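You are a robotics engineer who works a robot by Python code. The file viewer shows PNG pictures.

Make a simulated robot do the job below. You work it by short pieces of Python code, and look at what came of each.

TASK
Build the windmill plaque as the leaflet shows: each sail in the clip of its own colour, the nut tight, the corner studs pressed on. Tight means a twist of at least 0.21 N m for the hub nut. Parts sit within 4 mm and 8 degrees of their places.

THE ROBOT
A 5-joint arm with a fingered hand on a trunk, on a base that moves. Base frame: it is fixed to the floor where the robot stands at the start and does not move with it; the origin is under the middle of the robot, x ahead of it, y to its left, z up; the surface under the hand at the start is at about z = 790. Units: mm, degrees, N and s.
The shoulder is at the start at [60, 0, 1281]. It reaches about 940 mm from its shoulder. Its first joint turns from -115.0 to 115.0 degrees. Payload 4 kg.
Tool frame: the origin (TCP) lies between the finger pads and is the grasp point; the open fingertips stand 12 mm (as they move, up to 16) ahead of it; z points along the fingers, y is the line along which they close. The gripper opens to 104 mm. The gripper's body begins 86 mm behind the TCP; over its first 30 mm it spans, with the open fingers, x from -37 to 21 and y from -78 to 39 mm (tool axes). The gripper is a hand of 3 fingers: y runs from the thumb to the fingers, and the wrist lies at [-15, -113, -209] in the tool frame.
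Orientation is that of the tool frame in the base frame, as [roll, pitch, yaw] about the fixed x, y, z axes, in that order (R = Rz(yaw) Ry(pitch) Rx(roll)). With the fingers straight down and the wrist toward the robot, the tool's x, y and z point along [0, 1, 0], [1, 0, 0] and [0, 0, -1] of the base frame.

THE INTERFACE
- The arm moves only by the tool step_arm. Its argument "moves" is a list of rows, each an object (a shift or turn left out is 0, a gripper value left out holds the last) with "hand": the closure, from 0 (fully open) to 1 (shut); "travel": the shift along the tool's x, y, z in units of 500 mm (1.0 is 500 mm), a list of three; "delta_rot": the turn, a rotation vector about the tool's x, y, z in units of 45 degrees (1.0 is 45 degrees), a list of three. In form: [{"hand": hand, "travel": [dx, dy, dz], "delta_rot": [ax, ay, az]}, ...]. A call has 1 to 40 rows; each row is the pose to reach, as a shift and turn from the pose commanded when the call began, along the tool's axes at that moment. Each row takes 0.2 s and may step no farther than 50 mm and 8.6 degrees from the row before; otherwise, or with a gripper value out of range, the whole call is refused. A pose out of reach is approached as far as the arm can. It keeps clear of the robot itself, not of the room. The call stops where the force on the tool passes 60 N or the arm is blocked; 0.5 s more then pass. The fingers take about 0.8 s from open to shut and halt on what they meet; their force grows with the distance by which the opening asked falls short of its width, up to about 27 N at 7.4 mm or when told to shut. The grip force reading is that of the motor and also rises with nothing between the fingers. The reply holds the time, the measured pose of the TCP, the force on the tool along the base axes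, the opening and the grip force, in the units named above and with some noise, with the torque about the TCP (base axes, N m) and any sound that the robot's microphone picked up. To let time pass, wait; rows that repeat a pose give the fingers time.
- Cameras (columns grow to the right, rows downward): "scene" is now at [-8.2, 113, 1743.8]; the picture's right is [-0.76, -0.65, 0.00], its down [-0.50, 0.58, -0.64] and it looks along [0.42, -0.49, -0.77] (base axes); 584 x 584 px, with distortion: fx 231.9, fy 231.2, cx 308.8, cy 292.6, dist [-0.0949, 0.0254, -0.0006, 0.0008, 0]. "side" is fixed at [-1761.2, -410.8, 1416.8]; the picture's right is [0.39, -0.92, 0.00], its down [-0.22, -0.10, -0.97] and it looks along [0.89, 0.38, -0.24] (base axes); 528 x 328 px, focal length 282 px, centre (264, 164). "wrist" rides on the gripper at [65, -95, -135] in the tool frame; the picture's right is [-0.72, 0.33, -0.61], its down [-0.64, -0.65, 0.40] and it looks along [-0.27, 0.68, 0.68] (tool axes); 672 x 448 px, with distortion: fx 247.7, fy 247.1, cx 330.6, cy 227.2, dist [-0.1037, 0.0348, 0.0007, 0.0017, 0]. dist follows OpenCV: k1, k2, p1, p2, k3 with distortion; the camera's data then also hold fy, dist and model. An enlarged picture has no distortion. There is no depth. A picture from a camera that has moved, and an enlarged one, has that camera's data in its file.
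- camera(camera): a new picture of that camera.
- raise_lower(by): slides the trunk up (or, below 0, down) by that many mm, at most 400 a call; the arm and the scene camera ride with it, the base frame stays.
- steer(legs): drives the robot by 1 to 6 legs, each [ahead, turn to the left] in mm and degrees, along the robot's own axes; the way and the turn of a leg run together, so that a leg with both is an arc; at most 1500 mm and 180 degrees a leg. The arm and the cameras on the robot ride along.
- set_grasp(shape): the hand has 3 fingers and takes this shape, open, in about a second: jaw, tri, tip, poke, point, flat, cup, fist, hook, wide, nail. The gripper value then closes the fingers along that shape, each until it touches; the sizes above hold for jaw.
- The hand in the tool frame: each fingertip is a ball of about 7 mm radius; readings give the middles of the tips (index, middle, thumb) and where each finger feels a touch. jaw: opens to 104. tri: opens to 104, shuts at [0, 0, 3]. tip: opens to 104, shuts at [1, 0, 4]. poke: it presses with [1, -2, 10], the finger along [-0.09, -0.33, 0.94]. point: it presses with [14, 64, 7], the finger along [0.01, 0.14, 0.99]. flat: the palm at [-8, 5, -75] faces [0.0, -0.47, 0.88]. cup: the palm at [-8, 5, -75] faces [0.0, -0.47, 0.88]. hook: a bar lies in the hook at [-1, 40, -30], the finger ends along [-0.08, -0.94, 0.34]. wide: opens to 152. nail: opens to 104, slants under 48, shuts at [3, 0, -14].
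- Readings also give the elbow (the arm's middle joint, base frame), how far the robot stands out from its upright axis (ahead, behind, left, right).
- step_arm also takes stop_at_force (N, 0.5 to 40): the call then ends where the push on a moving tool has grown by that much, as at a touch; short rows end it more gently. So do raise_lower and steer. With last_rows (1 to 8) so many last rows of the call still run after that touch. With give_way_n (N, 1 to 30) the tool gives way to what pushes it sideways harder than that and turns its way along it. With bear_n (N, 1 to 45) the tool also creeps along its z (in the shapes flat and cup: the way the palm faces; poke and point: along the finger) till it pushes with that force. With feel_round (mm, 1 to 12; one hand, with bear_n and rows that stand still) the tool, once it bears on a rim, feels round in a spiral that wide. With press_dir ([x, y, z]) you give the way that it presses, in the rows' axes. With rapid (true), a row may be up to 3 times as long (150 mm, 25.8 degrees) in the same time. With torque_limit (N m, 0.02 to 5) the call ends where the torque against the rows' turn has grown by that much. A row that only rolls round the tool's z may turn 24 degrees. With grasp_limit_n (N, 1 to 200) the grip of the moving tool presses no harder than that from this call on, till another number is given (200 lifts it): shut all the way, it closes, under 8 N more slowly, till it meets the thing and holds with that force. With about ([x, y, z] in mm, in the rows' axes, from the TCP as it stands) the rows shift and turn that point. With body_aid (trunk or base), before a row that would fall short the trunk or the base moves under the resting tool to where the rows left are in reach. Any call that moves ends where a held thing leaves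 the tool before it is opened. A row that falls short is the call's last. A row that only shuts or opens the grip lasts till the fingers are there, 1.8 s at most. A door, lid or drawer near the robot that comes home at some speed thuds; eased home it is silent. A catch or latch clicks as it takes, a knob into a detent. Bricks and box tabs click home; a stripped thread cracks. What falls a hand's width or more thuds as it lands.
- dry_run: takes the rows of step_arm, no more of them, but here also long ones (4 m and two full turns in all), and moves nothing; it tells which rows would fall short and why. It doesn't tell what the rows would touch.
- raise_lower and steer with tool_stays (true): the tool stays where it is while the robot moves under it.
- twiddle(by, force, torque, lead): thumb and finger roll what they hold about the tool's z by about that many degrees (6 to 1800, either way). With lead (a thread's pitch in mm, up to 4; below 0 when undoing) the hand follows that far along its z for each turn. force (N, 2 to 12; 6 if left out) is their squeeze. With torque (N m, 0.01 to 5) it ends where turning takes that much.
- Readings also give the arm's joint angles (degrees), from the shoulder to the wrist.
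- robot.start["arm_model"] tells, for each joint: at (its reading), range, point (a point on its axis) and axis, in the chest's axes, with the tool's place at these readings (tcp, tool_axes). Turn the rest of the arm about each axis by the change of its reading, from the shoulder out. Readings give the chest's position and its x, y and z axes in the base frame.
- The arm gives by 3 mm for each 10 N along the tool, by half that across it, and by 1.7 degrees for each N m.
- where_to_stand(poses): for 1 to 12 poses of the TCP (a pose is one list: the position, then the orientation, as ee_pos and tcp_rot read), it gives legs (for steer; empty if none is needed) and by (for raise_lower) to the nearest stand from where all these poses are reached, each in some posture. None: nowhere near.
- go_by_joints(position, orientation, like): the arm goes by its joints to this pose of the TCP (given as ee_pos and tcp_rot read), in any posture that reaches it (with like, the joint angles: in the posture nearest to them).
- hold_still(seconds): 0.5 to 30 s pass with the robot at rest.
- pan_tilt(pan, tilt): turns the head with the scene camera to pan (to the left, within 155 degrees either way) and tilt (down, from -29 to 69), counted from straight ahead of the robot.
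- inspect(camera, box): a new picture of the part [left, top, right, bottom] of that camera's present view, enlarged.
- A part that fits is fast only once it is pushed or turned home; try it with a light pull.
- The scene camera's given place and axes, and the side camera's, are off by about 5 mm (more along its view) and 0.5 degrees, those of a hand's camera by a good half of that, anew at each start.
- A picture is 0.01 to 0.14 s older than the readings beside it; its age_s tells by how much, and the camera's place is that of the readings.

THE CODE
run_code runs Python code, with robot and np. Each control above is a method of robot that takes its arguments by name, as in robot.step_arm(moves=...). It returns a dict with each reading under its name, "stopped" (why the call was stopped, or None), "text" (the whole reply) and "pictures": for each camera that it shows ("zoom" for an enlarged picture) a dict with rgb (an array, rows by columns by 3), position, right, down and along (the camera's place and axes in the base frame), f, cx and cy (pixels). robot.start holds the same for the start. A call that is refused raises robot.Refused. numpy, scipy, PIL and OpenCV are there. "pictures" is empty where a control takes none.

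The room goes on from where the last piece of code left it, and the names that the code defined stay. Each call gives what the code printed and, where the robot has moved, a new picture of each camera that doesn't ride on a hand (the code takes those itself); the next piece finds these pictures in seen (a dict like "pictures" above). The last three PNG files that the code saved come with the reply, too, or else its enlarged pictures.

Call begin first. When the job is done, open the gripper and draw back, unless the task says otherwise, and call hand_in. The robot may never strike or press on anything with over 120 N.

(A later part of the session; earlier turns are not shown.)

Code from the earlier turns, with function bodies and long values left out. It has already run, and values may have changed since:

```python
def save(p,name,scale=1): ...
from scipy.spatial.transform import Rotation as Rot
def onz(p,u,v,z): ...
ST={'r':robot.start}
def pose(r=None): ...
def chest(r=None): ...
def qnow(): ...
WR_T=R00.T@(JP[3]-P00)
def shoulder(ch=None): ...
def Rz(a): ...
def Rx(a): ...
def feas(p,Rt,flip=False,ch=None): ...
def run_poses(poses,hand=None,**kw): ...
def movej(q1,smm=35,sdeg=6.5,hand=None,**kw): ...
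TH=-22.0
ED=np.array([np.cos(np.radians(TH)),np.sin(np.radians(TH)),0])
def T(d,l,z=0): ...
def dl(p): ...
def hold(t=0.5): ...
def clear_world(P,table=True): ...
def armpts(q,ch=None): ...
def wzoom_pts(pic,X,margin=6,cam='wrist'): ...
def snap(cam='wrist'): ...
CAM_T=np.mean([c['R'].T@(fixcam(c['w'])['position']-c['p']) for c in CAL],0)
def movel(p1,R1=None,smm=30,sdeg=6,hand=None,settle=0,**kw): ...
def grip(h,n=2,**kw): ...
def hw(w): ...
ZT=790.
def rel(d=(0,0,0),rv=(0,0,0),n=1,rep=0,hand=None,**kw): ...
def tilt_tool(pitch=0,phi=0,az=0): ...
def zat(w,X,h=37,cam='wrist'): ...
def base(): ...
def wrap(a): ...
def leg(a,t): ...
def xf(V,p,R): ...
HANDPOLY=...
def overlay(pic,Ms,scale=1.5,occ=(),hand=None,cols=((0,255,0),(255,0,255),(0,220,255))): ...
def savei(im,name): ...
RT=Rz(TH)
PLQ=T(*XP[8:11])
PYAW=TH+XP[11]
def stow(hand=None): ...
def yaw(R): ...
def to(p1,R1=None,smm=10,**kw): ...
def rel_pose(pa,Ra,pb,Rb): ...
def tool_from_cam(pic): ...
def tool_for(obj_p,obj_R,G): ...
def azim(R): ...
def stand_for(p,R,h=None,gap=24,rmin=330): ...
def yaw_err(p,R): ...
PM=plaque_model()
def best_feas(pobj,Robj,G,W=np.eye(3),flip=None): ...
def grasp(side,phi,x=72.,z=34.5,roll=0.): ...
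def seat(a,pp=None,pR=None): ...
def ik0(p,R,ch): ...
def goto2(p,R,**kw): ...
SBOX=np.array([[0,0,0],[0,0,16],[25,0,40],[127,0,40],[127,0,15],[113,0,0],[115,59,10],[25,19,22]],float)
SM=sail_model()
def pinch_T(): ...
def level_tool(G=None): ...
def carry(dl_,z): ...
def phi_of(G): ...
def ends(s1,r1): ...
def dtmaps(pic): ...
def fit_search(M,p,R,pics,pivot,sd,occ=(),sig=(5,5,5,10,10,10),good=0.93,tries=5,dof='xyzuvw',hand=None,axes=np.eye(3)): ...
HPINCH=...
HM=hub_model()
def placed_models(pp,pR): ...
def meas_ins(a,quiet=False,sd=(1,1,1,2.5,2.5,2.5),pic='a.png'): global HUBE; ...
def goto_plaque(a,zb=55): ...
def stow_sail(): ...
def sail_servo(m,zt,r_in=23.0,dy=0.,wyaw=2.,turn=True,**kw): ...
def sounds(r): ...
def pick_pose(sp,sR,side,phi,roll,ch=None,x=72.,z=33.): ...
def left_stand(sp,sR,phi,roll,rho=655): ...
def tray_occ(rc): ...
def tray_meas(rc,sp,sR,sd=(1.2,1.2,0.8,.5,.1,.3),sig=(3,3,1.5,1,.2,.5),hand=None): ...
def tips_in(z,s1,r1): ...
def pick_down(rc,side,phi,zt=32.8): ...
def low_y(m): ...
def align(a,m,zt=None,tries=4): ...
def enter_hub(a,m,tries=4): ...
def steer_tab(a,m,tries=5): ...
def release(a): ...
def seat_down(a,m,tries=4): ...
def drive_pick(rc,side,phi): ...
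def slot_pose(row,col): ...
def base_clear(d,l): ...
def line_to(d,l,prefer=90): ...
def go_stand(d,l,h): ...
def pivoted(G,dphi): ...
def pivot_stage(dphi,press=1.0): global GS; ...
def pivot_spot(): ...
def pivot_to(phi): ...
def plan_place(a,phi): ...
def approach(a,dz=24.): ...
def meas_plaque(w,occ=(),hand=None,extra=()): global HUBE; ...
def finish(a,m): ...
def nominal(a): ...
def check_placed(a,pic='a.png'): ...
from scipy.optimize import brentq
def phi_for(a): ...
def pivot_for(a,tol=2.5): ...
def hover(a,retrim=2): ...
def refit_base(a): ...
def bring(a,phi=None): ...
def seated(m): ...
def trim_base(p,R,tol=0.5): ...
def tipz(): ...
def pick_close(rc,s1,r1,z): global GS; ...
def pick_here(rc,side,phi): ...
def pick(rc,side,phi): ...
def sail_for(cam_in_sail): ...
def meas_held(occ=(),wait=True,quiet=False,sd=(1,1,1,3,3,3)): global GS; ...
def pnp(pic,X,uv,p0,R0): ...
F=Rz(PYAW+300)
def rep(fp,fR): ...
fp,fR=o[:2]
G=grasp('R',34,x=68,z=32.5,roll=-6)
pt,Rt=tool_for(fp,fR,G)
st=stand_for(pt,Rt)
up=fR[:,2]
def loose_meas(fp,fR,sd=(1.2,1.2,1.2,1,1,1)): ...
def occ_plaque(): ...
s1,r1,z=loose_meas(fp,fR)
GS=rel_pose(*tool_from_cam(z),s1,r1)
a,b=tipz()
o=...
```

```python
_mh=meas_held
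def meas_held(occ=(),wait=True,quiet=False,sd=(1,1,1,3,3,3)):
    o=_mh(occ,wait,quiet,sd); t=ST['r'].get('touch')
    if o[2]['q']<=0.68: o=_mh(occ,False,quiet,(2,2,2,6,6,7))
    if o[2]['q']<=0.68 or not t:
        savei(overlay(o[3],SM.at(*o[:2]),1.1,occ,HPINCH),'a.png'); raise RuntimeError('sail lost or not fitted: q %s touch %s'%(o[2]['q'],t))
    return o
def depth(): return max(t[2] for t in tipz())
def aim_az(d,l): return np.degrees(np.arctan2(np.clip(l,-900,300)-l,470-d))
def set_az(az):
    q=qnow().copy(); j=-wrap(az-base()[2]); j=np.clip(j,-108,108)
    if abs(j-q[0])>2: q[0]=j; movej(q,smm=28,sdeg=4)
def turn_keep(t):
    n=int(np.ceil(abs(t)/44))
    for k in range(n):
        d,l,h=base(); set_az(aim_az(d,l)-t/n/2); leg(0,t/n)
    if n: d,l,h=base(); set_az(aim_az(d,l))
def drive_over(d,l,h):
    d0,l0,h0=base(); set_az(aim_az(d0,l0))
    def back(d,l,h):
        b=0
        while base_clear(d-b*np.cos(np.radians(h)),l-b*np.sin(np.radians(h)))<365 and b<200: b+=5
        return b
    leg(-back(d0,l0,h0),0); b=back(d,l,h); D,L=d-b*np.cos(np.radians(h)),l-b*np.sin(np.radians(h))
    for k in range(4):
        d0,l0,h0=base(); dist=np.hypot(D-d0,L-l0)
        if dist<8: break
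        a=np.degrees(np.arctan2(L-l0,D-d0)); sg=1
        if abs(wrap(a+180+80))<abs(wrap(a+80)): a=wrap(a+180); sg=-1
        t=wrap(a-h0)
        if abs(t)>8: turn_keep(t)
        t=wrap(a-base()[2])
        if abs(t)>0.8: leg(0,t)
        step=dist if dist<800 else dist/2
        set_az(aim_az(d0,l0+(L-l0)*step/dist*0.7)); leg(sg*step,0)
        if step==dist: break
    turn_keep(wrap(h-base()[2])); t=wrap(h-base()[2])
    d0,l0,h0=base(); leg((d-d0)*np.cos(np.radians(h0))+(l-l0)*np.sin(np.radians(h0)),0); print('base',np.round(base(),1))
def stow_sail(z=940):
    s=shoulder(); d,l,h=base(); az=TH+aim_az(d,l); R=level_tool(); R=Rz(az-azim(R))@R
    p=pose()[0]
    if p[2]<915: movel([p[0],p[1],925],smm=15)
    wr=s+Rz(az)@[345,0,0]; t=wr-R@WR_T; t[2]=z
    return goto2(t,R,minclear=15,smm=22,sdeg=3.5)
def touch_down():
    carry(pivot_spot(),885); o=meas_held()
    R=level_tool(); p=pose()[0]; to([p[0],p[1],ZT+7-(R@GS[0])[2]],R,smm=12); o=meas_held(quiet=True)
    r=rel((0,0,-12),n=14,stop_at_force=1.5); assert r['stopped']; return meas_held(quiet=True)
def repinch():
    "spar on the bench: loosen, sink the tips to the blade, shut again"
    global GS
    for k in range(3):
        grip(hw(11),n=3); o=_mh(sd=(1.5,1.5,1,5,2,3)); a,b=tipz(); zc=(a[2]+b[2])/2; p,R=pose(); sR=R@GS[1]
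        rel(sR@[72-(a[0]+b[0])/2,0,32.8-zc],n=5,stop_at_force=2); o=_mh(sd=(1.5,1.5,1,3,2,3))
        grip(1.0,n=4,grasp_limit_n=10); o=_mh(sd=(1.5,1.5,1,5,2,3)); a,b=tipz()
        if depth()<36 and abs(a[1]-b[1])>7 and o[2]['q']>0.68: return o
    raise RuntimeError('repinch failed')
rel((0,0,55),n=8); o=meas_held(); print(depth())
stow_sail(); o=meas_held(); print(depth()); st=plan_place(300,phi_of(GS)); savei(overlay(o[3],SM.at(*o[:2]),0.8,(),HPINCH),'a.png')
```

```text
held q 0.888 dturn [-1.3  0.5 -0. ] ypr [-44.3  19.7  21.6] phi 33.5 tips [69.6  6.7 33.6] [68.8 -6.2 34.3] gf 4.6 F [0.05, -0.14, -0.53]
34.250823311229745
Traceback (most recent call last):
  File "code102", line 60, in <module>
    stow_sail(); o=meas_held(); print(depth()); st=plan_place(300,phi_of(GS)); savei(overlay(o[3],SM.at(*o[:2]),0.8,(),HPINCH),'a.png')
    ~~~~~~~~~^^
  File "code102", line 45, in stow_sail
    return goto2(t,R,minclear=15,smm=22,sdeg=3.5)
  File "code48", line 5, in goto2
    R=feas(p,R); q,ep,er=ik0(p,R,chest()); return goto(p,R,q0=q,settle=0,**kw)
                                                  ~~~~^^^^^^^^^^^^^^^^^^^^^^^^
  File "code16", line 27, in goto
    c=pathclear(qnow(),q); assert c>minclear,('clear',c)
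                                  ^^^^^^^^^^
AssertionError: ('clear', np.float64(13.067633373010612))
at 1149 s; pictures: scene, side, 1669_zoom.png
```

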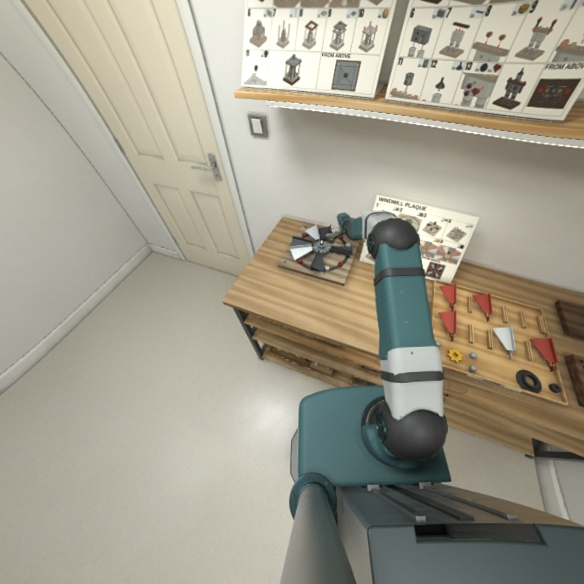

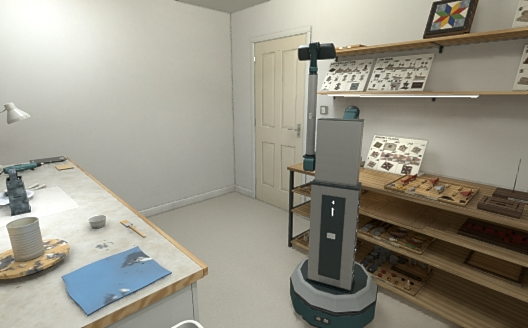

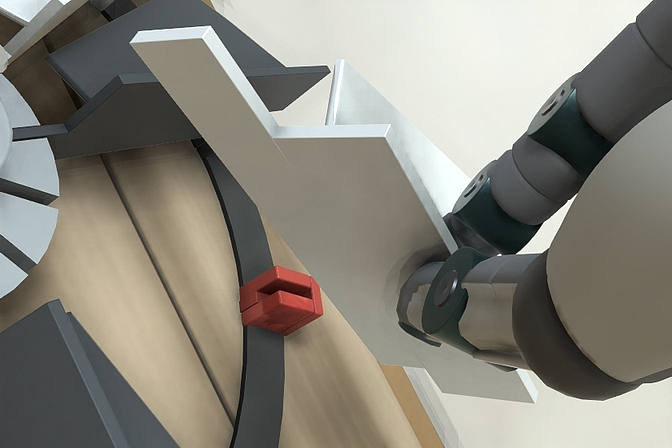

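```python
_stow_sail=stow_sail
def draw_back():
    p=pose()[0]
    if p[2]<915: movel([p[0],p[1],925],smm=15); p=pose()[0]
    if p@ED>610:
        u=shoulder()-p; u[2]=0; u/=np.linalg.norm(u); movel(p+u*min(200,(p@ED-580)/max(0.5,-u@ED)),smm=22)
def stow_sail(z=940): draw_back(); return _stow_sail(z)
def refit_base(a):
    pt,Rt=tool_for(*seat(a),GS); e=yaw_err(pt,Rt); rho=np.linalg.norm((pt+Rt@WR_T-shoulder())[:2])
    d,l,h=base(); off=np.radians(h+TH-azim(Rt)); sn=np.sin(off)-np.radians(e)*rho/60
    near=np.clip([d,l],[312,-1270],[940,505])-np.array([d,l]); n=np.degrees(np.arctan2(near[1],near[0]))
    if abs(e)<1.2: return
    if abs(sn)<0.6 and abs(wrap(azim(Rt)-TH+np.degrees(np.arcsin(sn))-n))<40 and rho<675:
        turn_keep(wrap(np.degrees(np.arcsin(sn)-off)))
    else:
        st=stand_for(pt,Rt); print('new stand',np.round(st)); drive_over(*st[:3])
    print('yaw err',round(e,1),'->',round(yaw_err(pt,Rt),1))
def approach(a,dz=24.):
    p,R=pose(); zb=(p+R@GS[0])[2]
    if zb<882: movel(p+[0,0,886-zb],level_tool(),smm=15)
    sp,sR=seat(a); sp=sp+sR@[3,0,0]; pt,Rt=tool_for(sp,sR,GS); pt=pt+[0,0,68]
    u=shoulder()-pt; u[2]=0; u/=np.linalg.norm(u); back=max(0,(pt@ED-570)/max(0.5,-u@ED))
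    goto2(pt+u*min(back,230),Rt,minclear=12,smm=20,sdeg=3.5); o=meas_held(quiet=True)
    assert depth()<37.2,('creep',depth())
    movel(pt,Rt,smm=15); o=meas_held(quiet=True)
    p1,R1,res=best_feas(sp+[0,0,dz],sR,GS); print('turn left over',res.round(1)); return to(p1,R1,smm=8)
def pivot_to(phi):
    o=touch_down(); press=0.7
    if depth()>35.8: print('repinch',depth()); repinch(); rel((0,0,6),n=3); meas_held(); R=level_tool(); to(pose()[0],R); rel((0,0,-12),n=14,stop_at_force=1.5); meas_held(quiet=True)
    for k in range(9):
        if phi is None: break
        e=phi-phi_of(GS)
        if k==0: sg=np.sign(e)
        e+=sg*2.0
        if abs(e)<1.2 or e*sg<0: break
        n=np.ceil(abs(e)/13); pivot_stage(e/n,press); o=meas_held(sd=(1,1,1,3,3,4),quiet=True); assert depth()<38.5
        press=np.clip((2.5-ST['r']['mean force'][2])*0.35,-1.5,1.2)
    rel((0,0,25),n=6); o=meas_held(); savei(overlay(o[3],SM.at(*o[:2]),0.9,(),HPINCH),'a.png'); return o
def bring(a,phi=None):
    stow_sail(); o=meas_held(); st=plan_place(a,phi_of(GS) if phi is None else phi); assert st[3]<672
    drive_over(*st[:3]); o=meas_held()
    if phi is not None:
        ph=phi_for(a); pivot_to(ph+np.sign(ph-phi_of(GS))*1.5)
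    if depth()>36.2: pivot_to(None)
    if abs(yaw_err(*tool_for(*seat(a),GS)))>2.0: stow_sail(); meas_held(quiet=True); refit_base(a)
    return hover(a)
def hover(a,retrim=1):
    for k in range(retrim+1):
        approach(a); m=meas_ins(a); e=yaw_err(*tool_for(*seat(a),GS)); print('yaw err at hover',round(e,1))
        if abs(e)<4.5 or k==retrim: return m
        rel((0,0,50),n=5); stow_sail(); meas_held(quiet=True); refit_base(a)
m=bring(300); m=align(300,m)
```

```text
held q 0.851 dturn [-3.  0. -8.] ypr [-57.5  -0.4  -2.9] phi 33.3 tips [69.   6.9 34.7] [68.6 -6.5 33.8] gf 4.7 F [0.06, 0.16, 0.16]
plan 300 33.287266256335 stand [  8. 171.  -2. 558.] az -2
base [  9.2 170.6  -2.3]
held q 0.903 dturn [-0.1  0.3  3.2] ypr [-54.3   0.6  -4.1] phi 33.9 tips [68.4  6.2 34.3] [68.2 -6.3 35.2] gf 4.7 F [-0.04, 0.41, 0.19]
new stand [  8. 218.  -5. 560.]
base [  9.3 218.9  -4.7]
yaw err -3.5 -> 0.1
POOR FIT
POOR FIT
Traceback (most recent call last):
  File "code103", line 47, in bring
    return hover(a)
  File "code103", line 50, in hover
    approach(a); m=meas_ins(a); e=yaw_err(*tool_for(*seat(a),GS)); print('yaw err at hover',round(e,1))
    ~~~~~~~~^^^
  File "code103", line 24, in approach
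    goto2(pt+u*min(back,230),Rt,minclear=12,smm=20,sdeg=3.5); o=meas_held(quiet=True)
                                                                ~~~~~~~~~^^^^^^^^^^^^
  File "code102", line 7, in meas_held
    savei(overlay(o[3],SM.at(*o[:2]),1.1,occ,HPINCH),'a.png'); raise RuntimeError('sail lost or not fitted: q %s touch %s'%(o[2]['q'],t))
                                                               ^^^^^^^^^^^^^^^^^^^^^^^^^^^^^^^^^^^^^^^^^^^^^^^^^^^^^^^^^^^^^^^^^^^^^^^^^^
RuntimeError: sail lost or not fitted: q 0.484 touch None
at 1227 s; pictures: scene, side, a.png
```

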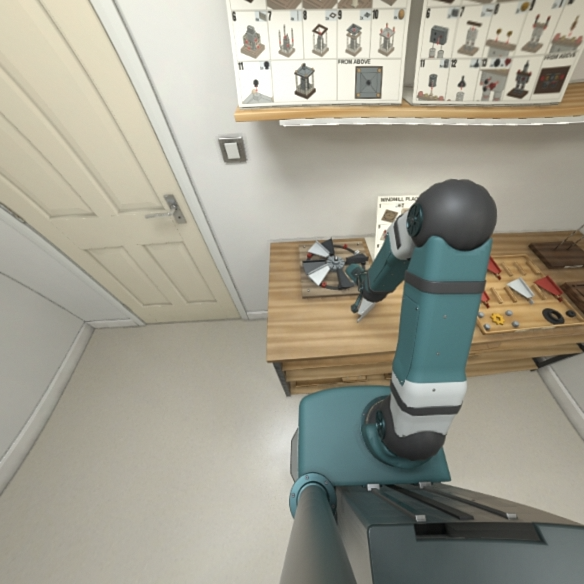

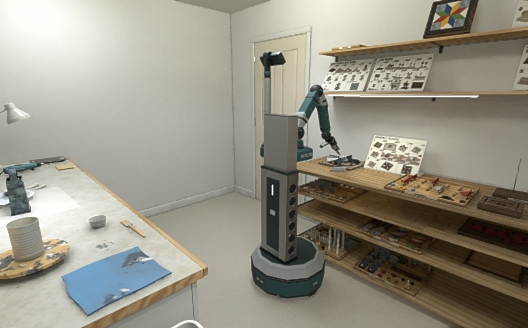

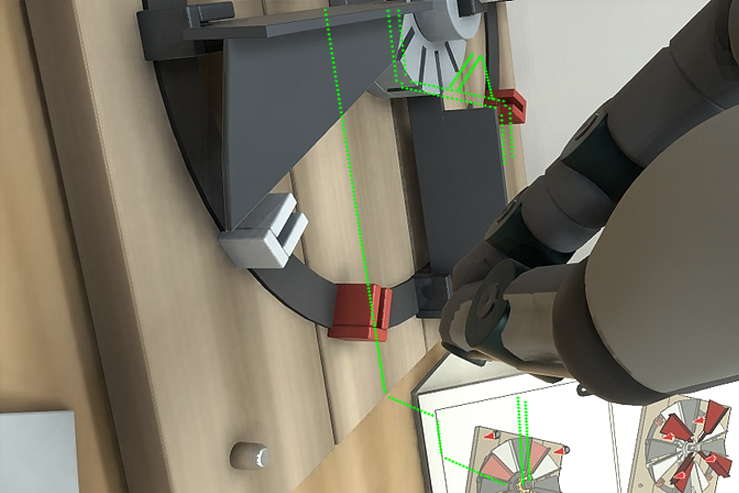

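```python
LOG=[]
def upd(r):
    if 'ee_pos' in r:
        ST['r']=r; s=sounds(r); LOG.append((r['time_s'],r['width'],r['gripper_force'],r['fingertips'],r.get('touch'),r['stopped'],s))
        if s: print('SOUND',r['time_s'],s)
    return r
rel((0,0,50),n=3); grip(hw(16)); draw_back(); goto2(T(520,-60,930),tilt_tool(0,0,-50),minclear=20); hold(); w=snap(); save(w,'a.png',1.3)
s=snap('scene'); ZS=zat(s,T(560,130,800),55,'scene'); save(ZS,'b.png',1.3)
```

```text
at 1232 s; pictures: scene, side, a.png, b.png
```

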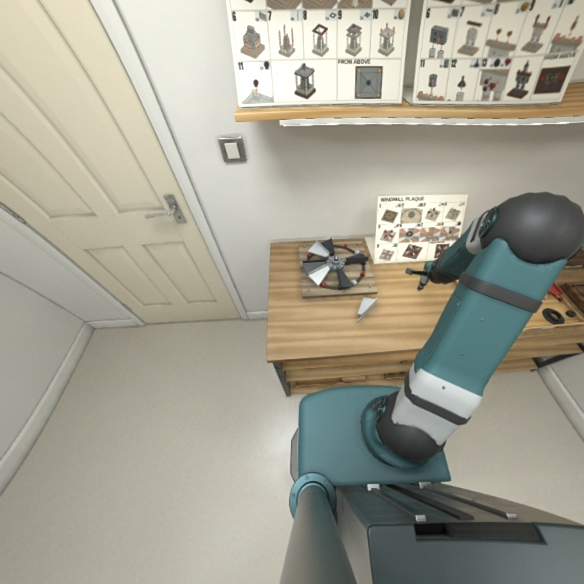

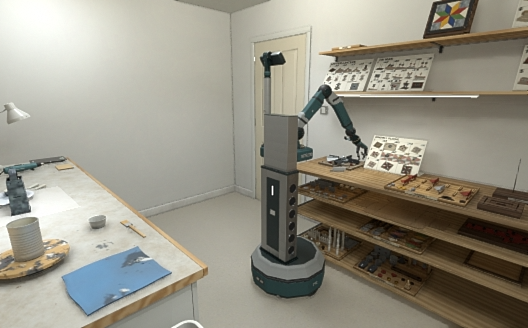

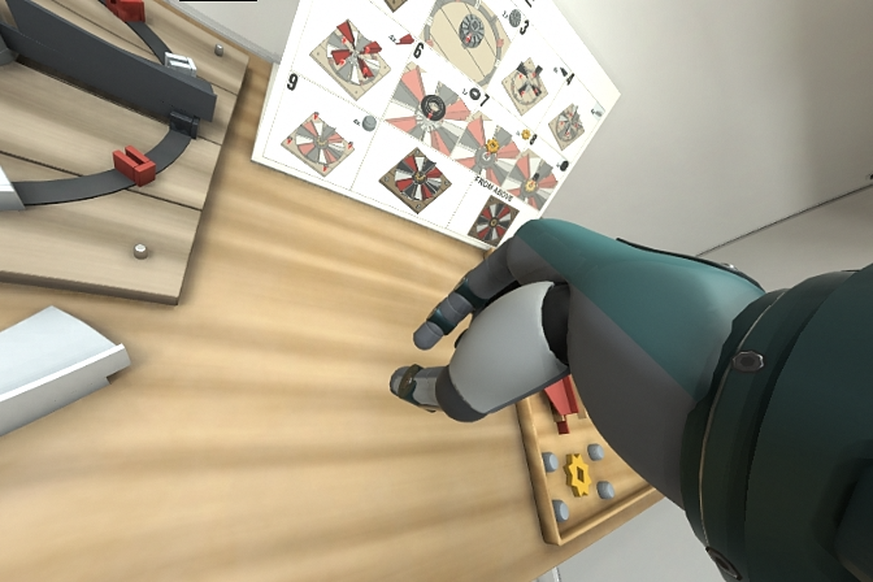

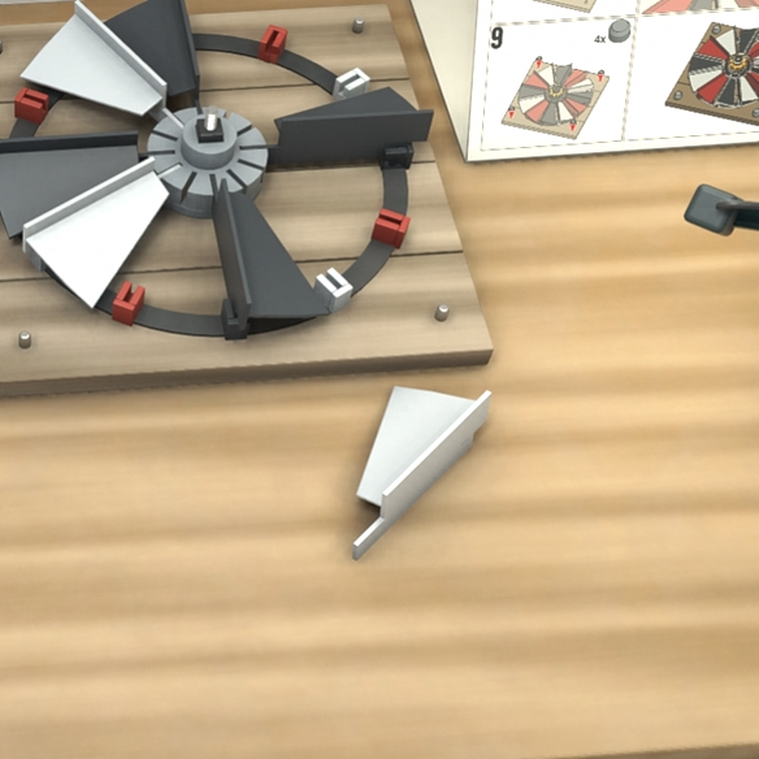

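```python
a_=onz(ZS,355/1.3,558/1.3,790); b_=onz(ZS,488/1.3,392/1.3,828); print(dl(a_),dl(b_))
yw=np.degrees(np.arctan2(*(b_-a_)[1::-1]))-2.5; ROLL_T=-8.3
tp,tR=a_,Rz(yw)@Rx(ROLL_T)
def table_meas(tp,tR,sd=(1.2,1.2,.7,.5,.2,1),pic=True,say=True):
    hold(); w=snap(); z=wzoom_pts(w,xf(SBOX,tp,tR),margin=8+2*sd[0])
    s1,r1,info=fit_search(sail_for(tR.T@(z['position']-tp)),tp,tR,[z],tp+tR@[60,10,10],sd,(),sig=(4,4,1.5,1,1,4),good=0.88,axes=tR)
    if say: print('table q',info['q'],dl(s1),Rot.from_matrix(RT.T@r1).as_euler('ZYX',degrees=True).round(1),'tips',*tips_in(z,s1,r1),'F',ST['r']['mean force'])
    if pic: savei(overlay(z,SM.at(s1,r1),0.9,(),HANDPOLY),'a.png')
    return s1,r1,z,info
G=grasp('R',8,z=33); pt,Rt=tool_for(tp,tR,G); st=stand_for(pt,Rt); print(np.round(st),azim(Rt)-TH)
stow(); go_stand(*st[:3]); upd(robot.set_grasp(shape='jaw')); grip(hw(16))
goto2(pt+[0,0,70],Rt,minclear=15); tp,tR,z,info=table_meas(tp,tR,sd=(4,4,1,1,.5,3))
pt,Rt=tool_for(tp,tR,G); print(yaw_err(pt,Rt))
```

```text
[444.24 164.74 790.  ] [527.78  74.21 828.  ]
[   4. -136.   20.  408.] 27.197013611010735
base [   3.9 -145.5   18.8] [-48.1, -136.3, -3.4] [-50.9, -136.4, 1143.1] t 1248.3
table q 0.902 [457.46 168.74 791.56] [-50.3   0.5  -8.4] tips [58.7 -4.9 99.2] [ 65.2 -35.8 101.4] F [-0.38, -0.14, -0.04]
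-0.34301531285566966
at 1254 s; pictures: scene, side, a.png
```

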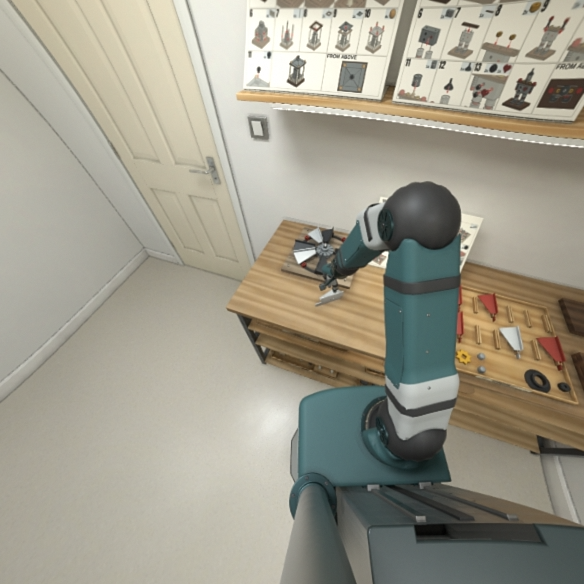

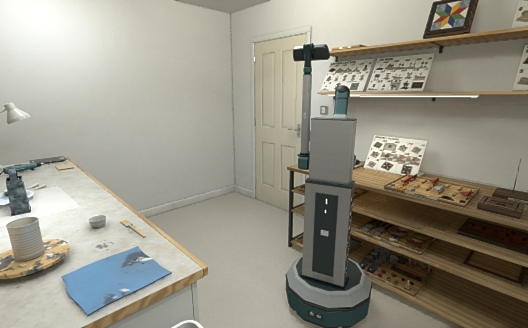

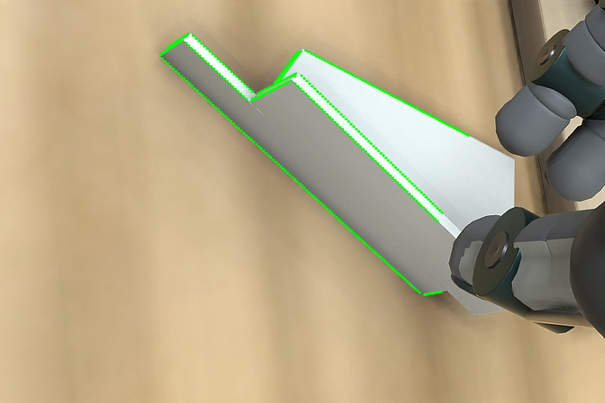

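```python
def alltips(): return ((np.array(ST['r']['fingertips'])-GS[0])@GS[1]).round(1).tolist()
def table_down(tp,tR,side,phi,x=72,zt=32.8):
    G=grasp(side,phi,x=x,z=zt); pt,Rt=tool_for(tp,tR,G); print('skew',round(-yaw_err(pt,Rt),1))
    c=np.array([0.3,-0.3,3.5]); C=pt+Rt@c
    for _ in range(3): Rt=feas(C-Rt@c,Rt)
    to(C-Rt@c+tR[:,2]*22,Rt,smm=15); s1,r1,z,info=table_meas(tp,tR)
    for k in (5,0):
        p,R=tool_from_cam(z); d=s1+r1@[x,0,zt+k]-(p+R@c); r=rel(d,n=max(3,int(np.linalg.norm(d)/(4 if k else 1.2))),stop_at_force=2.5); s1,r1,z,info=table_meas(s1,r1)
    return s1,r1,z
s1,r1,z=table_down(tp,tR,'R',8,x=70); GS=rel_pose(*tool_from_cam(z),s1,r1)
def stat(tag):
    G0=GS; o=_mh(quiet=True); r=ST['r']; print(tag,'q',o[2]['q'],'dturn',Rot.from_matrix(G0[1].T@GS[1]).as_rotvec(degrees=True).round(1),'TCP',(GS[1].T@-GS[0]).round(1),alltips(),'w',r['width'],'gf',r['gripper_force'],'Fz',r['mean force'][2],[t is not None for t in (r.get('touch') or [])]); return o
grip(1.0,n=4,grasp_limit_n=10); stat('shut')
rel((0,0,8),n=4); stat('lifted')
def shake(n=3,amp=25):
    p,R=pose(); P=[]
    for k in range(n):
        for v in ([amp,0,0],[0,0,0],[0,amp,0],[0,0,0],[0,0,amp],[0,0,0]):
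            pk=p+R@[0,0,0]+RT@(np.array(v,float)*[-1,-1,1]); P+=[(pk,feas(pk,R))]*2
    return run_poses(P)
for k in range(3): shake(); o=stat('shaken')
hold(15); o=stat('held 15 s')
savei(overlay(o[3],SM.at(*o[:2]),0.9,(),HPINCH),'a.png')
```

```text
skew 0.6
table q 0.965 [457.93 166.98 792.4 ] [-51.   -1.2  -8.1] tips [65.2 16.6 50. ] [ 71.9 -14.3  52.1] F [0.41, 0.5, 0.47]
table q 0.936 [457.18 166.66 791.55] [-51.1  -1.2  -8. ] tips [63.9 15.6 36.1] [ 70.6 -15.3  38.2] F [0.08, -0.24, 0.01]
table q 0.938 [457.54 166.81 792.12] [-51.1  -1.2  -8. ] tips [63.9 14.2 32.1] [ 70.6 -16.7  34.2] F [-0.01, 0.3, 0.05]
shut q 0.928 dturn [-0.8  2.7 -1.6] TCP [68.9  0.1 39.1] [[63.1, 6.8, 33.9], [80.0, 7.8, 37.1], [70.2, -5.7, 36.6]] w 0.0 gf 9.9 Fz 0.18 [True, True, True]
lifted q 0.924 dturn [-1.5  0.7 -0.3] TCP [68.8 -0.  39.1] [[63.1, 6.8, 34.0], [80.0, 7.8, 37.5], [70.2, -5.8, 36.5]] w 0.0 gf 9.6 Fz 0.06 [True, True, True]
shaken q 0.928 dturn [ 0.7 -0.9 -0.4] TCP [68.2  0.3 39.2] [[63.5, 6.8, 34.9], [80.6, 8.0, 37.4], [69.6, -5.5, 36.6]] w 0.0 gf 10.1 Fz 0.22 [True, True, True]
shaken q 0.916 dturn [-0.4  0.7  1.8] TCP [68.2  0.2 39.2] [[63.7, 6.9, 34.9], [80.4, 8.1, 37.2], [70.3, -5.5, 36.3]] w 0.0 gf 9.8 Fz -0.22 [True, True, True]
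shaken q 0.924 dturn [-0.1 -0.1 -0.6] TCP [68.4  0.1 39.3] [[63.9, 6.7, 35.0], [80.6, 8.1, 37.3], [68.9, -6.6, 36.7]] w 0.0 gf 10.0 Fz -0.08 [True, True, True]
held 15 s q 0.924 dturn [ 0. -0. -0.] TCP [68.4  0.1 39.3] [[63.9, 6.7, 35.0], [80.6, 8.1, 37.3], [68.9, -6.6, 36.7]] w 0.0 gf 9.8 Fz -0.28 [True, True, True]
at 1302 s; pictures: scene, side, a.png
```

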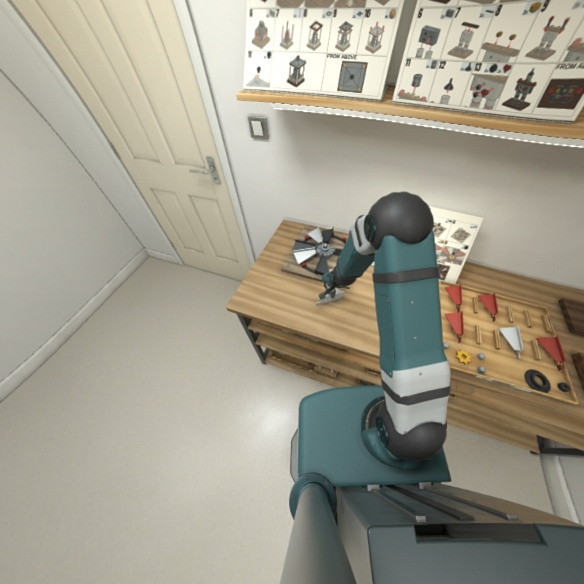

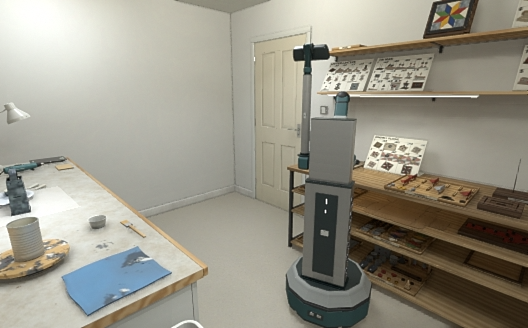

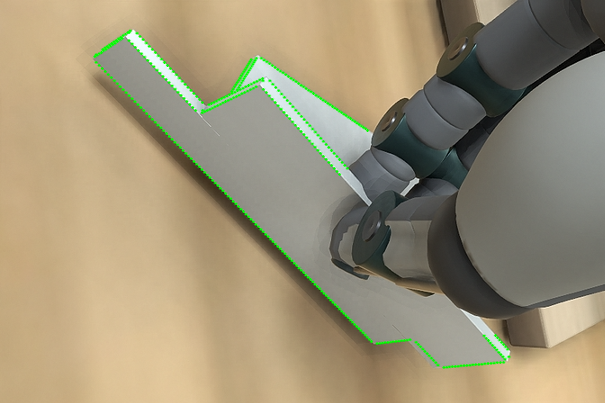

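```python
def put_down():
    "lower the held sail on the bench, open, lift; returns its pose"
    R=level_tool(); p=pose()[0]; to([p[0],p[1],ZT+6-(R@GS[0])[2]],R,smm=12); _mh(quiet=True)
    r=rel((0,0,-12),n=14,stop_at_force=1.5); assert r['stopped']; o=_mh(quiet=True)
    grip(hw(20),n=3); rel((0,0,25),n=3); s1,r1=o[:2]
    s1=s1.copy(); s1[2]=ZT; return s1,Rz(yaw(r1))@Rx(ROLL_T)
def table_meas(tp,tR,sd=(1.2,1.2,.5,.3,.1,1),pic=True,say=True):
    hold(); w=snap(); tp=np.array([tp[0],tp[1],ZT+0.3]); tR=Rz(yaw(tR))@Rx(ROLL_T); z=wzoom_pts(w,xf(SBOX,tp,tR),margin=8+2*sd[0])
    M=sail_for(tR.T@(z['position']-tp)); s1,r1,info=fit_search(M,tp,tR,[z],tp+tR@[60,10,10],sd,(),sig=(4,4,.1,.03,.03,4),good=0.85,axes=tR)
    if say: print('table q',info['q'],dl(s1),Rot.from_matrix(RT.T@r1).as_euler('ZYX',degrees=True).round(1),'tips',*tips_in(z,s1,r1),'F',ST['r']['mean force'])
    if pic: savei(overlay(z,SM.at(s1,r1),0.9,(),HANDPOLY),'a.png')
    return s1,r1,z,info
tp,tR=put_down(); upd(robot.set_grasp(shape='tip')); grip(hw(16)); tp,tR,z,info=table_meas(tp,tR,sd=(2,2,.5,.3,.1,3))
s1,r1,z=table_down(tp,tR,'R',14,zt=31.5); GS=rel_pose(*tool_from_cam(z),s1,r1)
grip(1.0,n=4,grasp_limit_n=10); stat('shut'); rel((0,0,8),n=4); stat('lifted')
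to(pose()[0],level_tool()); r=rel((0,0,-14),n=14,stop_at_force=1.5); stat('down')
for k in range(2): pivot_stage(13,0.7); stat('pivot')
rel((0,0,8),n=4); stat('lifted'); print(phi_of(GS))
for k in range(4): shake(); o=stat('shaken')
savei(overlay(o[3],SM.at(*o[:2]),0.9,(),HPINCH),'a.png')
```

```text
table q 0.877 [463.71 171.22 790.89] [-54.    0.1  -8.4] tips [65.5  5.  61.8] [ 68.4 -24.8  57.7] F [-0.4, -0.03, -0.11]
skew 14.4
table q 0.91 [465.16 171.39 790.61] [-54.    0.1  -8.4] tips [67.9 13.  52.3] [ 75.  -17.6  53. ] F [0.0, 0.19, 0.08]
table q 0.833 [465.5  170.37 789.03] [-54.2   0.1  -8.8] tips [67.6 15.5 37. ] [ 74.8 -15.1  37.5] F [-0.46, 0.23, 0.04]
table q 0.817 [464.2  170.52 790.43] [-53.9   0.2  -8.8] tips [68.4 15.8 32.3] [ 75.4 -14.8  32.7] F [0.45, -0.57, 1.62]
shut q 0.873 dturn [ 0.7 -0.3  0.8] TCP [71.   4.  37.3] [[69.8, 7.1, 33.8], [63.5, -0.2, 94.7], [73.1, -5.8, 34.4]] w 0.3 gf 10.1 Fz 6.04 [True, False, True]
lifted q 0.916 dturn [-6.  -2.  16.8] TCP [72.1  2.  36.8] [[71.5, 7.8, 32.8], [65.0, -5.2, 93.6], [72.4, -6.5, 33.1]] w 1.6 gf 5.1 Fz -0.24 [True, False, True]
down q 0.945 dturn [-0.3 -0.1  0.9] TCP [72.1  1.8 36.8] [[71.4, 7.7, 32.7], [64.9, -5.5, 93.6], [72.3, -6.7, 33.0]] w 0.0 gf 4.2 Fz 1.39 [True, False, True]
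pivot q 0.96 dturn [-0.9  0.1 -1.3] TCP [71.4  1.1 36.9] [[71.6, 7.1, 32.9], [51.8, -7.9, 90.5], [71.5, -5.9, 32.6]] w 0.0 gf 6.6 Fz 1.75 [True, False, True]
pivot q 0.945 dturn [ 1.  -0.4 -1.1] TCP [70.2  0.7 36.3] [[71.1, 6.0, 32.5], [38.8, -7.6, 85.5], [71.5, -7.2, 33.3]] w 0.0 gf 10.1 Fz 2.1 [True, False, True]
lifted q 0.929 dturn [-2.9 -1.9  3.3] TCP [70.9  1.7 36.3] [[72.1, 7.1, 32.7], [41.6, -7.3, 84.8], [71.7, -6.1, 32.9]] w 0.0 gf 4.2 Fz -0.3 [True, False, True]
38.887943563090126
shaken q 0.942 dturn [ 2.6  0.4 -1.2] TCP [71.   1.9 36.7] [[72.0, 7.2, 32.9], [41.9, -6.5, 85.0], [71.0, -6.6, 32.8]] w 0.0 gf 4.1 Fz -0.28 [True, False, True]
shaken q 0.955 dturn [-0.3  1.2 -0.5] TCP [70.8  1.6 40.7] [[71.9, 6.9, 37.0], [40.9, -7.3, 88.4], [72.4, -5.9, 36.4]] w 0.0 gf 5.4 Fz -0.32 [True, False, True]
shaken q 0.955 dturn [-1.3 -0.   3.5] TCP [71.   1.8 40.5] [[72.4, 7.2, 36.9], [40.6, -6.3, 88.0], [72.9, -5.3, 37.3]] w 0.0 gf 4.4 Fz -0.16 [True, False, True]
shaken q 0.949 dturn [ 1.5  0.1 -1.3] TCP [70.9  1.8 40.7] [[72.2, 7.0, 37.0], [40.6, -5.8, 88.3], [71.9, -6.2, 36.7]] w 0.0 gf 3.9 Fz -0.03 [True, False, True]
at 1370 s; pictures: scene, side, a.png
```

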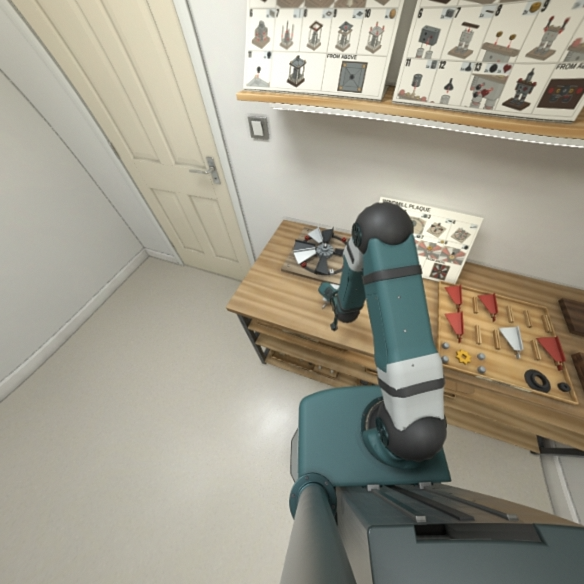

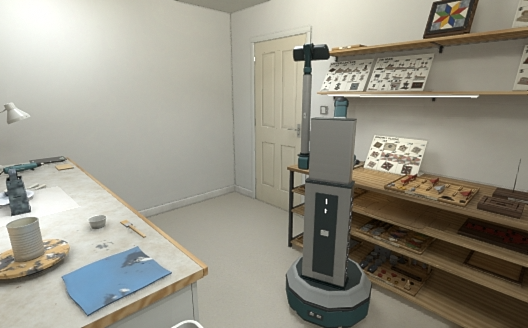

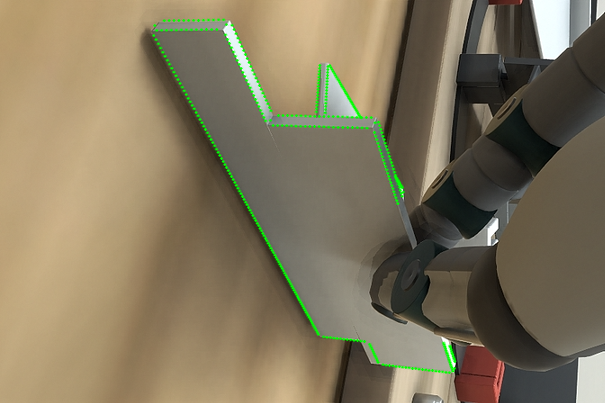

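```python
def repinch(limit=10):
    for k in range(3):
        grip(hw(11),n=3); o=_mh(sd=(1.5,1.5,1,5,2,3),quiet=True); a,b=tipz(); zc=(a[2]+b[2])/2; p,R=pose(); sR=R@GS[1]
        rel(sR@[72-(a[0]+b[0])/2,0,32.5-zc],n=5,stop_at_force=2); o=_mh(sd=(1.5,1.5,1,3,2,3),quiet=True)
        grip(1.0,n=4,grasp_limit_n=limit); o=_mh(sd=(1.5,1.5,1,5,2,3)); a,b=tipz()
        if depth()<36 and abs(a[1]-b[1])>7 and o[2]['q']>0.68: return o
    raise RuntimeError('repinch failed')
to(pose()[0],level_tool()); r=rel((0,0,-14),n=14,stop_at_force=1.5); stat('down')
repinch(); rel((0,0,8),n=4); stat('lifted')
upd(robot.step_arm(moves=[{}]*3,grasp_limit_n=200)); stat('limit 200')
for k in range(6):
    shake(); o=stat('shaken')
    if not ST['r'].get('touch'): break
savei(overlay(o[3],SM.at(*o[:2]),0.9,(),HPINCH),'a.png')
```

```text
down q 0.958 dturn [-0.2  0.2 -0.3] TCP [70.5  1.3 40.2] [[72.6, 6.9, 37.2], [39.2, -5.7, 88.3], [72.1, -6.5, 37.1]] w 1.2 gf 4.6 Fz 0.39 [True, False, True]
held q 0.955 dturn [ 1.8  1.9 -2. ] ypr [-23.8   1.5  -4.9] phi 42.5 tips [74.1  6.1 31.6] [73.1 -5.2 31.6] gf 10.0 F [-0.23, -0.14, 0.0]
lifted q 0.963 dturn [-0.1  0.1  0.1] TCP [71.9  0.3 34.2] [[74.3, 6.2, 31.6], [40.1, -13.4, 81.4], [73.3, -5.1, 31.5]] w 2.5 gf 9.4 Fz -0.45 [True, False, True]
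limit 200 q 0.93 dturn [-3.9  0.6  1. ] TCP [71.7 -0.4 34.1] [[73.4, 6.6, 31.7], [38.1, -16.1, 80.9], [72.7, -4.8, 31.8]] w 1.1 gf 26.6 Fz -0.13 [True, False, True]
shaken q 0.951 dturn [ 2.6  0.3 -0.9] TCP [72.1 -0.1 34.5] [[73.7, 6.8, 31.7], [38.6, -14.3, 81.8], [72.5, -4.7, 31.0]] w 0.6 gf 27.5 Fz -0.33 [True, False, True]
shaken q 0.94 dturn [ 2.7  0.2 -1.1] TCP [72.2  0.2 34.6] [[71.9, 4.4, 33.0], [38.7, -12.5, 82.4], [72.9, -5.4, 31.8]] w 0.8 gf 27.1 Fz -0.2 [True, False, True]
shaken q 0.955 dturn [ 0.6 -0.2  0.2] TCP [72.   0.3 34.6] [[71.7, 4.5, 32.9], [38.6, -11.7, 82.6], [72.7, -5.3, 31.8]] w 0.6 gf 27.0 Fz -0.47 [True, False, True]
shaken q 0.955 dturn [ 0.3 -0.   0.2] TCP [72.1  0.3 34.6] [[71.8, 4.6, 32.8], [38.6, -11.3, 82.6], [72.7, -5.2, 31.8]] w 0.6 gf 27.2 Fz -0.36 [True, False, True]
shaken q 0.957 dturn [ 0.7 -0.7  0.2] TCP [71.9  0.4 38.2] [[72.7, 5.4, 35.9], [39.0, -10.4, 86.9], [72.4, -5.2, 35.5]] w 0.6 gf 27.1 Fz -0.34 [True, False, True]
shaken q 0.949 dturn [ 0.  -0.1  0.3] TCP [71.8  0.5 38.2] [[72.6, 5.4, 35.9], [38.9, -10.2, 86.9], [72.2, -4.6, 34.6]] w 0.6 gf 26.4 Fz -0.2 [True, False, True]
at 1430 s; pictures: scene, side, a.png
```

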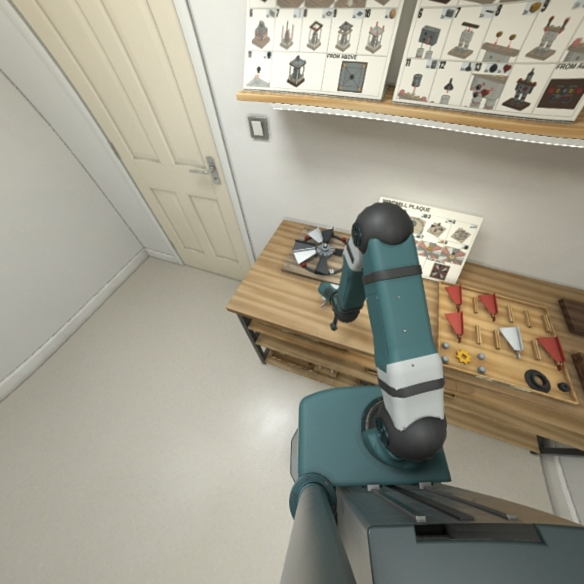

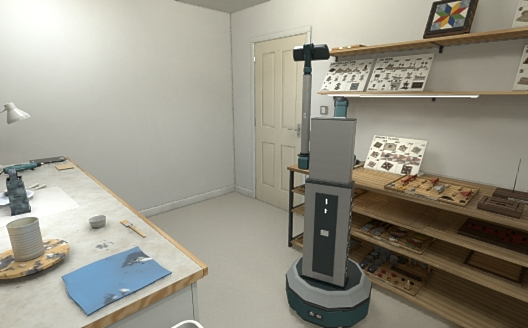

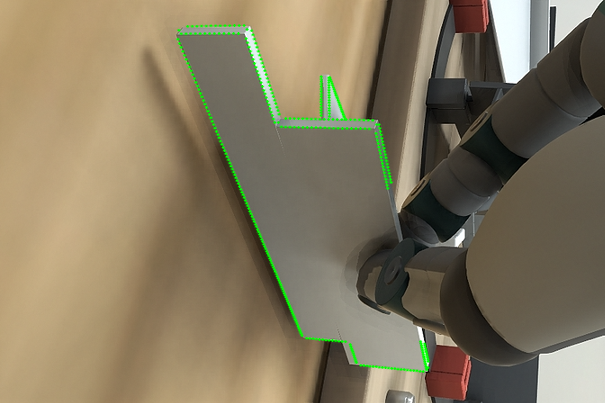

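```python
upd(robot.step_arm(moves=[{}]*2,grasp_limit_n=10)); stat('limit 10')
to(pose()[0],level_tool()); r=rel((0,0,-16),n=16,stop_at_force=1.5); stat('down'); repinch(); rel((0,0,5),n=2); to(pose()[0],level_tool()); r=rel((0,0,-10),n=10,stop_at_force=1.5); stat('down')
for k in range(4):
    e=4-phi_of(GS)
    if e>-2: break
    pivot_stage(e/np.ceil(-e/13),0.5); _mh(quiet=True)
stat('pivoted'); print(phi_of(GS)); rel((0,0,5),n=2); _mh(quiet=True)
tp,tR=put_down(); upd(robot.set_grasp(shape='jaw')); grip(hw(16)); tp,tR,z,info=table_meas(tp,tR,sd=(2,2,.5,.3,.1,3))
ph=brentq(lambda f:yaw_err(*tool_for(tp,tR,grasp('R',f))),-40,40); print('phi for pick',ph)
s1,r1,z=table_down(tp,tR,'R',np.clip(ph,-6,6),x=70,zt=31.5); GS=rel_pose(*tool_from_cam(z),s1,r1)
grip(1.0,n=4,grasp_limit_n=10); stat('shut'); rel((0,0,8),n=4); stat('lifted')
for k in range(9):
    shake(); o=stat('shaken')
    if not ST['r'].get('touch'): break
savei(overlay(o[3],SM.at(*o[:2]),0.7,(),HPINCH),'a.png')
```

```text
limit 10 q 0.954 dturn [3.5 0.2 1. ] TCP [71.6  1.5 38.7] [[72.0, 7.2, 35.5], [38.4, -6.5, 88.2], [73.5, -5.4, 35.2]] w 0.5 gf 9.7 Fz -0.12 [True, False, True]
down q 0.934 dturn [-0.3  0.1  0.1] TCP [71.   0.9 38.7] [[71.4, 6.7, 35.6], [37.6, -7.3, 88.1], [72.9, -6.0, 35.2]] w 0.6 gf 9.2 Fz 0.65 [True, False, True]
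held q 0.952 dturn [ 3.2  0.4 -0.4] ypr [-21.5   0.3  -3. ] phi 42.9 tips [71.5  6.6 32.9] [72.1 -6.2 33. ] gf 9.6 F [0.09, -0.19, 0.32]
down q 0.952 dturn [-0.2 -0.1 -0.1] TCP [69.9 -0.3 36.1] [[71.1, 5.7, 33.1], [36.1, -10.5, 84.5], [71.1, -5.6, 33.4]] w 0.0 gf 9.5 Fz 1.02 [True, False, True]
pivoted q 0.882 dturn [-0.  -0.2 -0.1] TCP [72.6  0.2 35.4] [[71.5, 6.3, 32.5], [76.6, -12.0, 93.9], [71.4, -5.5, 32.9]] w 0.0 gf 10.2 Fz 3.7 [True, False, True]
4.218915236204183
table q 0.896 [457.92 177.58 790.88] [-49.6  -0.1  -8.2] tips [68.2  9.  59.1] [ 72.7 -22.   52.4] F [-0.12, -0.1, 0.26]
phi for pick 7.04545771338894
skew -1.6
table q 0.925 [460.79 177.79 790.6 ] [-49.4   0.   -8.4] tips [63.5 14.3 51.6] [ 68.9 -17.1  53.5] F [-0.05, 0.08, 0.23]
table q 0.901 [459.73 177.36 790.88] [-49.4  -0.1  -8.5] tips [64.1 15.6 36.1] [ 69.6 -15.9  38. ] F [0.25, -0.17, 0.22]
table q 0.881 [458.98 177.3  791.44] [-49.5   0.   -8.3] tips [63.7 16.9 31.2] [ 69.3 -14.8  31.4] F [0.32, -0.1, 1.01]
shut q 0.93 dturn [-0.5 -0.1  0.3] TCP [69.6  2.4 36.8] [[64.4, 8.8, 33.6], [80.4, 8.6, 34.2], [70.2, -5.7, 34.0]] w 0.0 gf 10.3 Fz 5.46 [True, True, True]
lifted q 0.934 dturn [-4.3 -0.9 -3.5] TCP [69.5  0.5 37.3] [[63.5, 6.7, 33.2], [79.9, 7.6, 34.9], [69.9, -6.4, 33.9]] w 0.0 gf 10.0 Fz -0.57 [True, True, True]
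shaken q 0.894 dturn [-1.1 -1.  -4.1] TCP [69.5 -0.1 37. ] [[62.6, 6.7, 32.9], [80.4, 7.8, 34.8], [69.8, -5.9, 33.9]] w 0.0 gf 9.7 Fz -0.37 [True, True, True]
shaken q 0.936 dturn [ 0.6 -0.2  0.6] TCP [69.1  0.3 36.9] [[62.3, 7.1, 32.8], [80.1, 8.0, 34.6], [69.2, -6.5, 33.0]] w 0.0 gf 10.2 Fz -0.46 [True, True, True]
shaken q 0.929 dturn [0.8 0.2 0.1] TCP [69.1  0.2 37.1] [[62.3, 7.0, 32.8], [80.1, 7.9, 34.7], [69.2, -6.6, 33.3]] w 0.0 gf 10.6 Fz -0.46 [True, True, True]
shaken q 0.933 dturn [ 0.6  0.1 -0.8] TCP [69.3  0.3 37. ] [[62.4, 6.9, 32.7], [80.2, 8.1, 34.5], [69.6, -6.5, 33.3]] w 0.0 gf 9.9 Fz -0.24 [True, True, True]
shaken q 0.932 dturn [ 0.3 -0.1  0.1] TCP [69.2  0.3 37. ] [[62.3, 6.9, 32.7], [80.1, 8.0, 34.5], [69.4, -6.6, 33.3]] w 0.0 gf 10.1 Fz -0.22 [True, True, True]
shaken q 0.932 dturn [ 0.2  0.  -0.1] TCP [69.2  0.3 37. ] [[62.3, 6.9, 32.6], [80.1, 8.1, 34.5], [69.4, -6.6, 33.3]] w 0.0 gf 10.2 Fz -0.35 [True, True, True]
shaken q 0.932 dturn [0.1 0.  0.1] TCP [69.1  0.3 37. ] [[62.3, 6.8, 32.6], [80.1, 8.0, 34.5], [69.4, -6.6, 33.4]] w 0.0 gf 10.9 Fz -0.13 [True, True, True]
shaken q 0.936 dturn [-0.2  0.   0.3] TCP [69.   0.2 37. ] [[62.2, 6.8, 32.6], [80.0, 7.9, 34.5], [69.3, -6.7, 33.3]] w 0.0 gf 9.8 Fz -0.11 [True, True, True]
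shaken q 0.936 dturn [-0.1  0.  -0. ] TCP [69.   0.1 37.1] [[62.2, 6.7, 32.7], [80.0, 7.8, 34.6], [69.3, -6.8, 33.4]] w 0.0 gf 10.1 Fz 0.38 [True, True, True]
at 1549 s; pictures: scene, side, a.png
```

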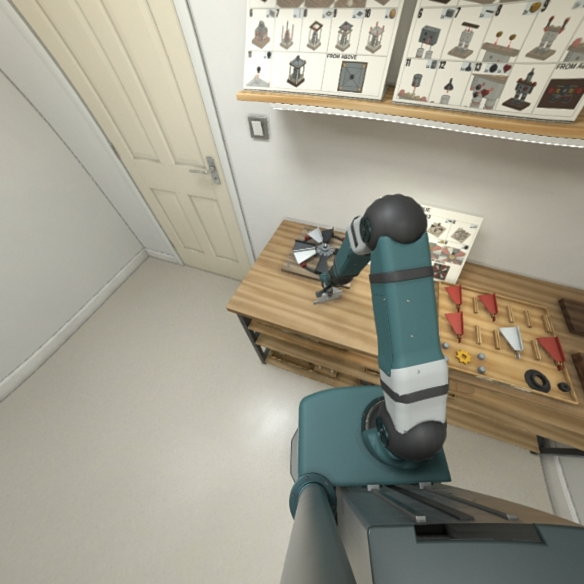

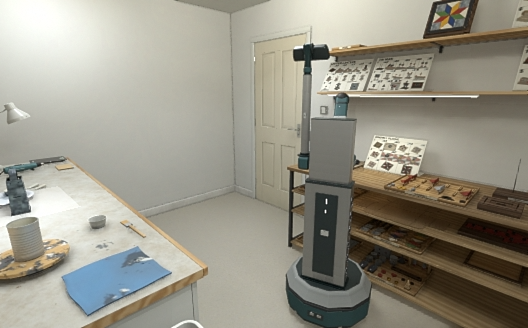

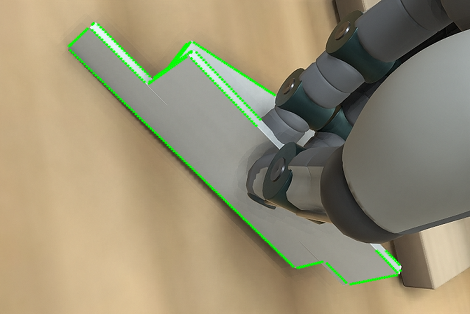

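```python
def pinch_T():
    f=np.array(ST['r']['fingertips'])
    return (f[0]+f[2])/2 if ST['r']['shape']=='tip' else ((f[0]+f[1])/2+f[2])/2
pt,Rt=tool_for(*seat(300),GS); print(phi_of(GS),azim(Rt)-TH,yaw_err(pt,Rt),np.linalg.norm((pt+Rt@WR_T-shoulder())[:2]),stand_for(pt,Rt))
for dz in (0,30,70):
    p=pt+[0,0,dz]; q,ep,er=ik0(p,feas(p,Rt),chest()); P,rad=armpts(q); print(q.round(),round(ep,2),(clear_world(P,False)-rad).round())
savei(np.zeros((8,8,3),np.uint8),'a.png')
```

```text
3.5891206191913954 29.752814663822832 11.120073776900739 654.7655489339369 (np.float64(1.7841897210295627), np.float64(-319.27803027408845), np.float64(20.0), np.float64(726.0))
[ 0. 71. 53. 16. -6.] 0.0 [289. 217. 141. 456.  71.  65.  93. 169.  76.  72.  74.  71.]
[ 0. 67. 54. 18. -6.] 0.0 [288. 201. 158. 455.  79.  77. 108. 183.  76.  81.  74.  75.]
[ 0. 63. 55. 21. -6.] 0.0 [289. 183. 159. 455.  92.  95. 129. 202.  76.  95.  74.  86.]
at 1549 s; pictures: a.png
```

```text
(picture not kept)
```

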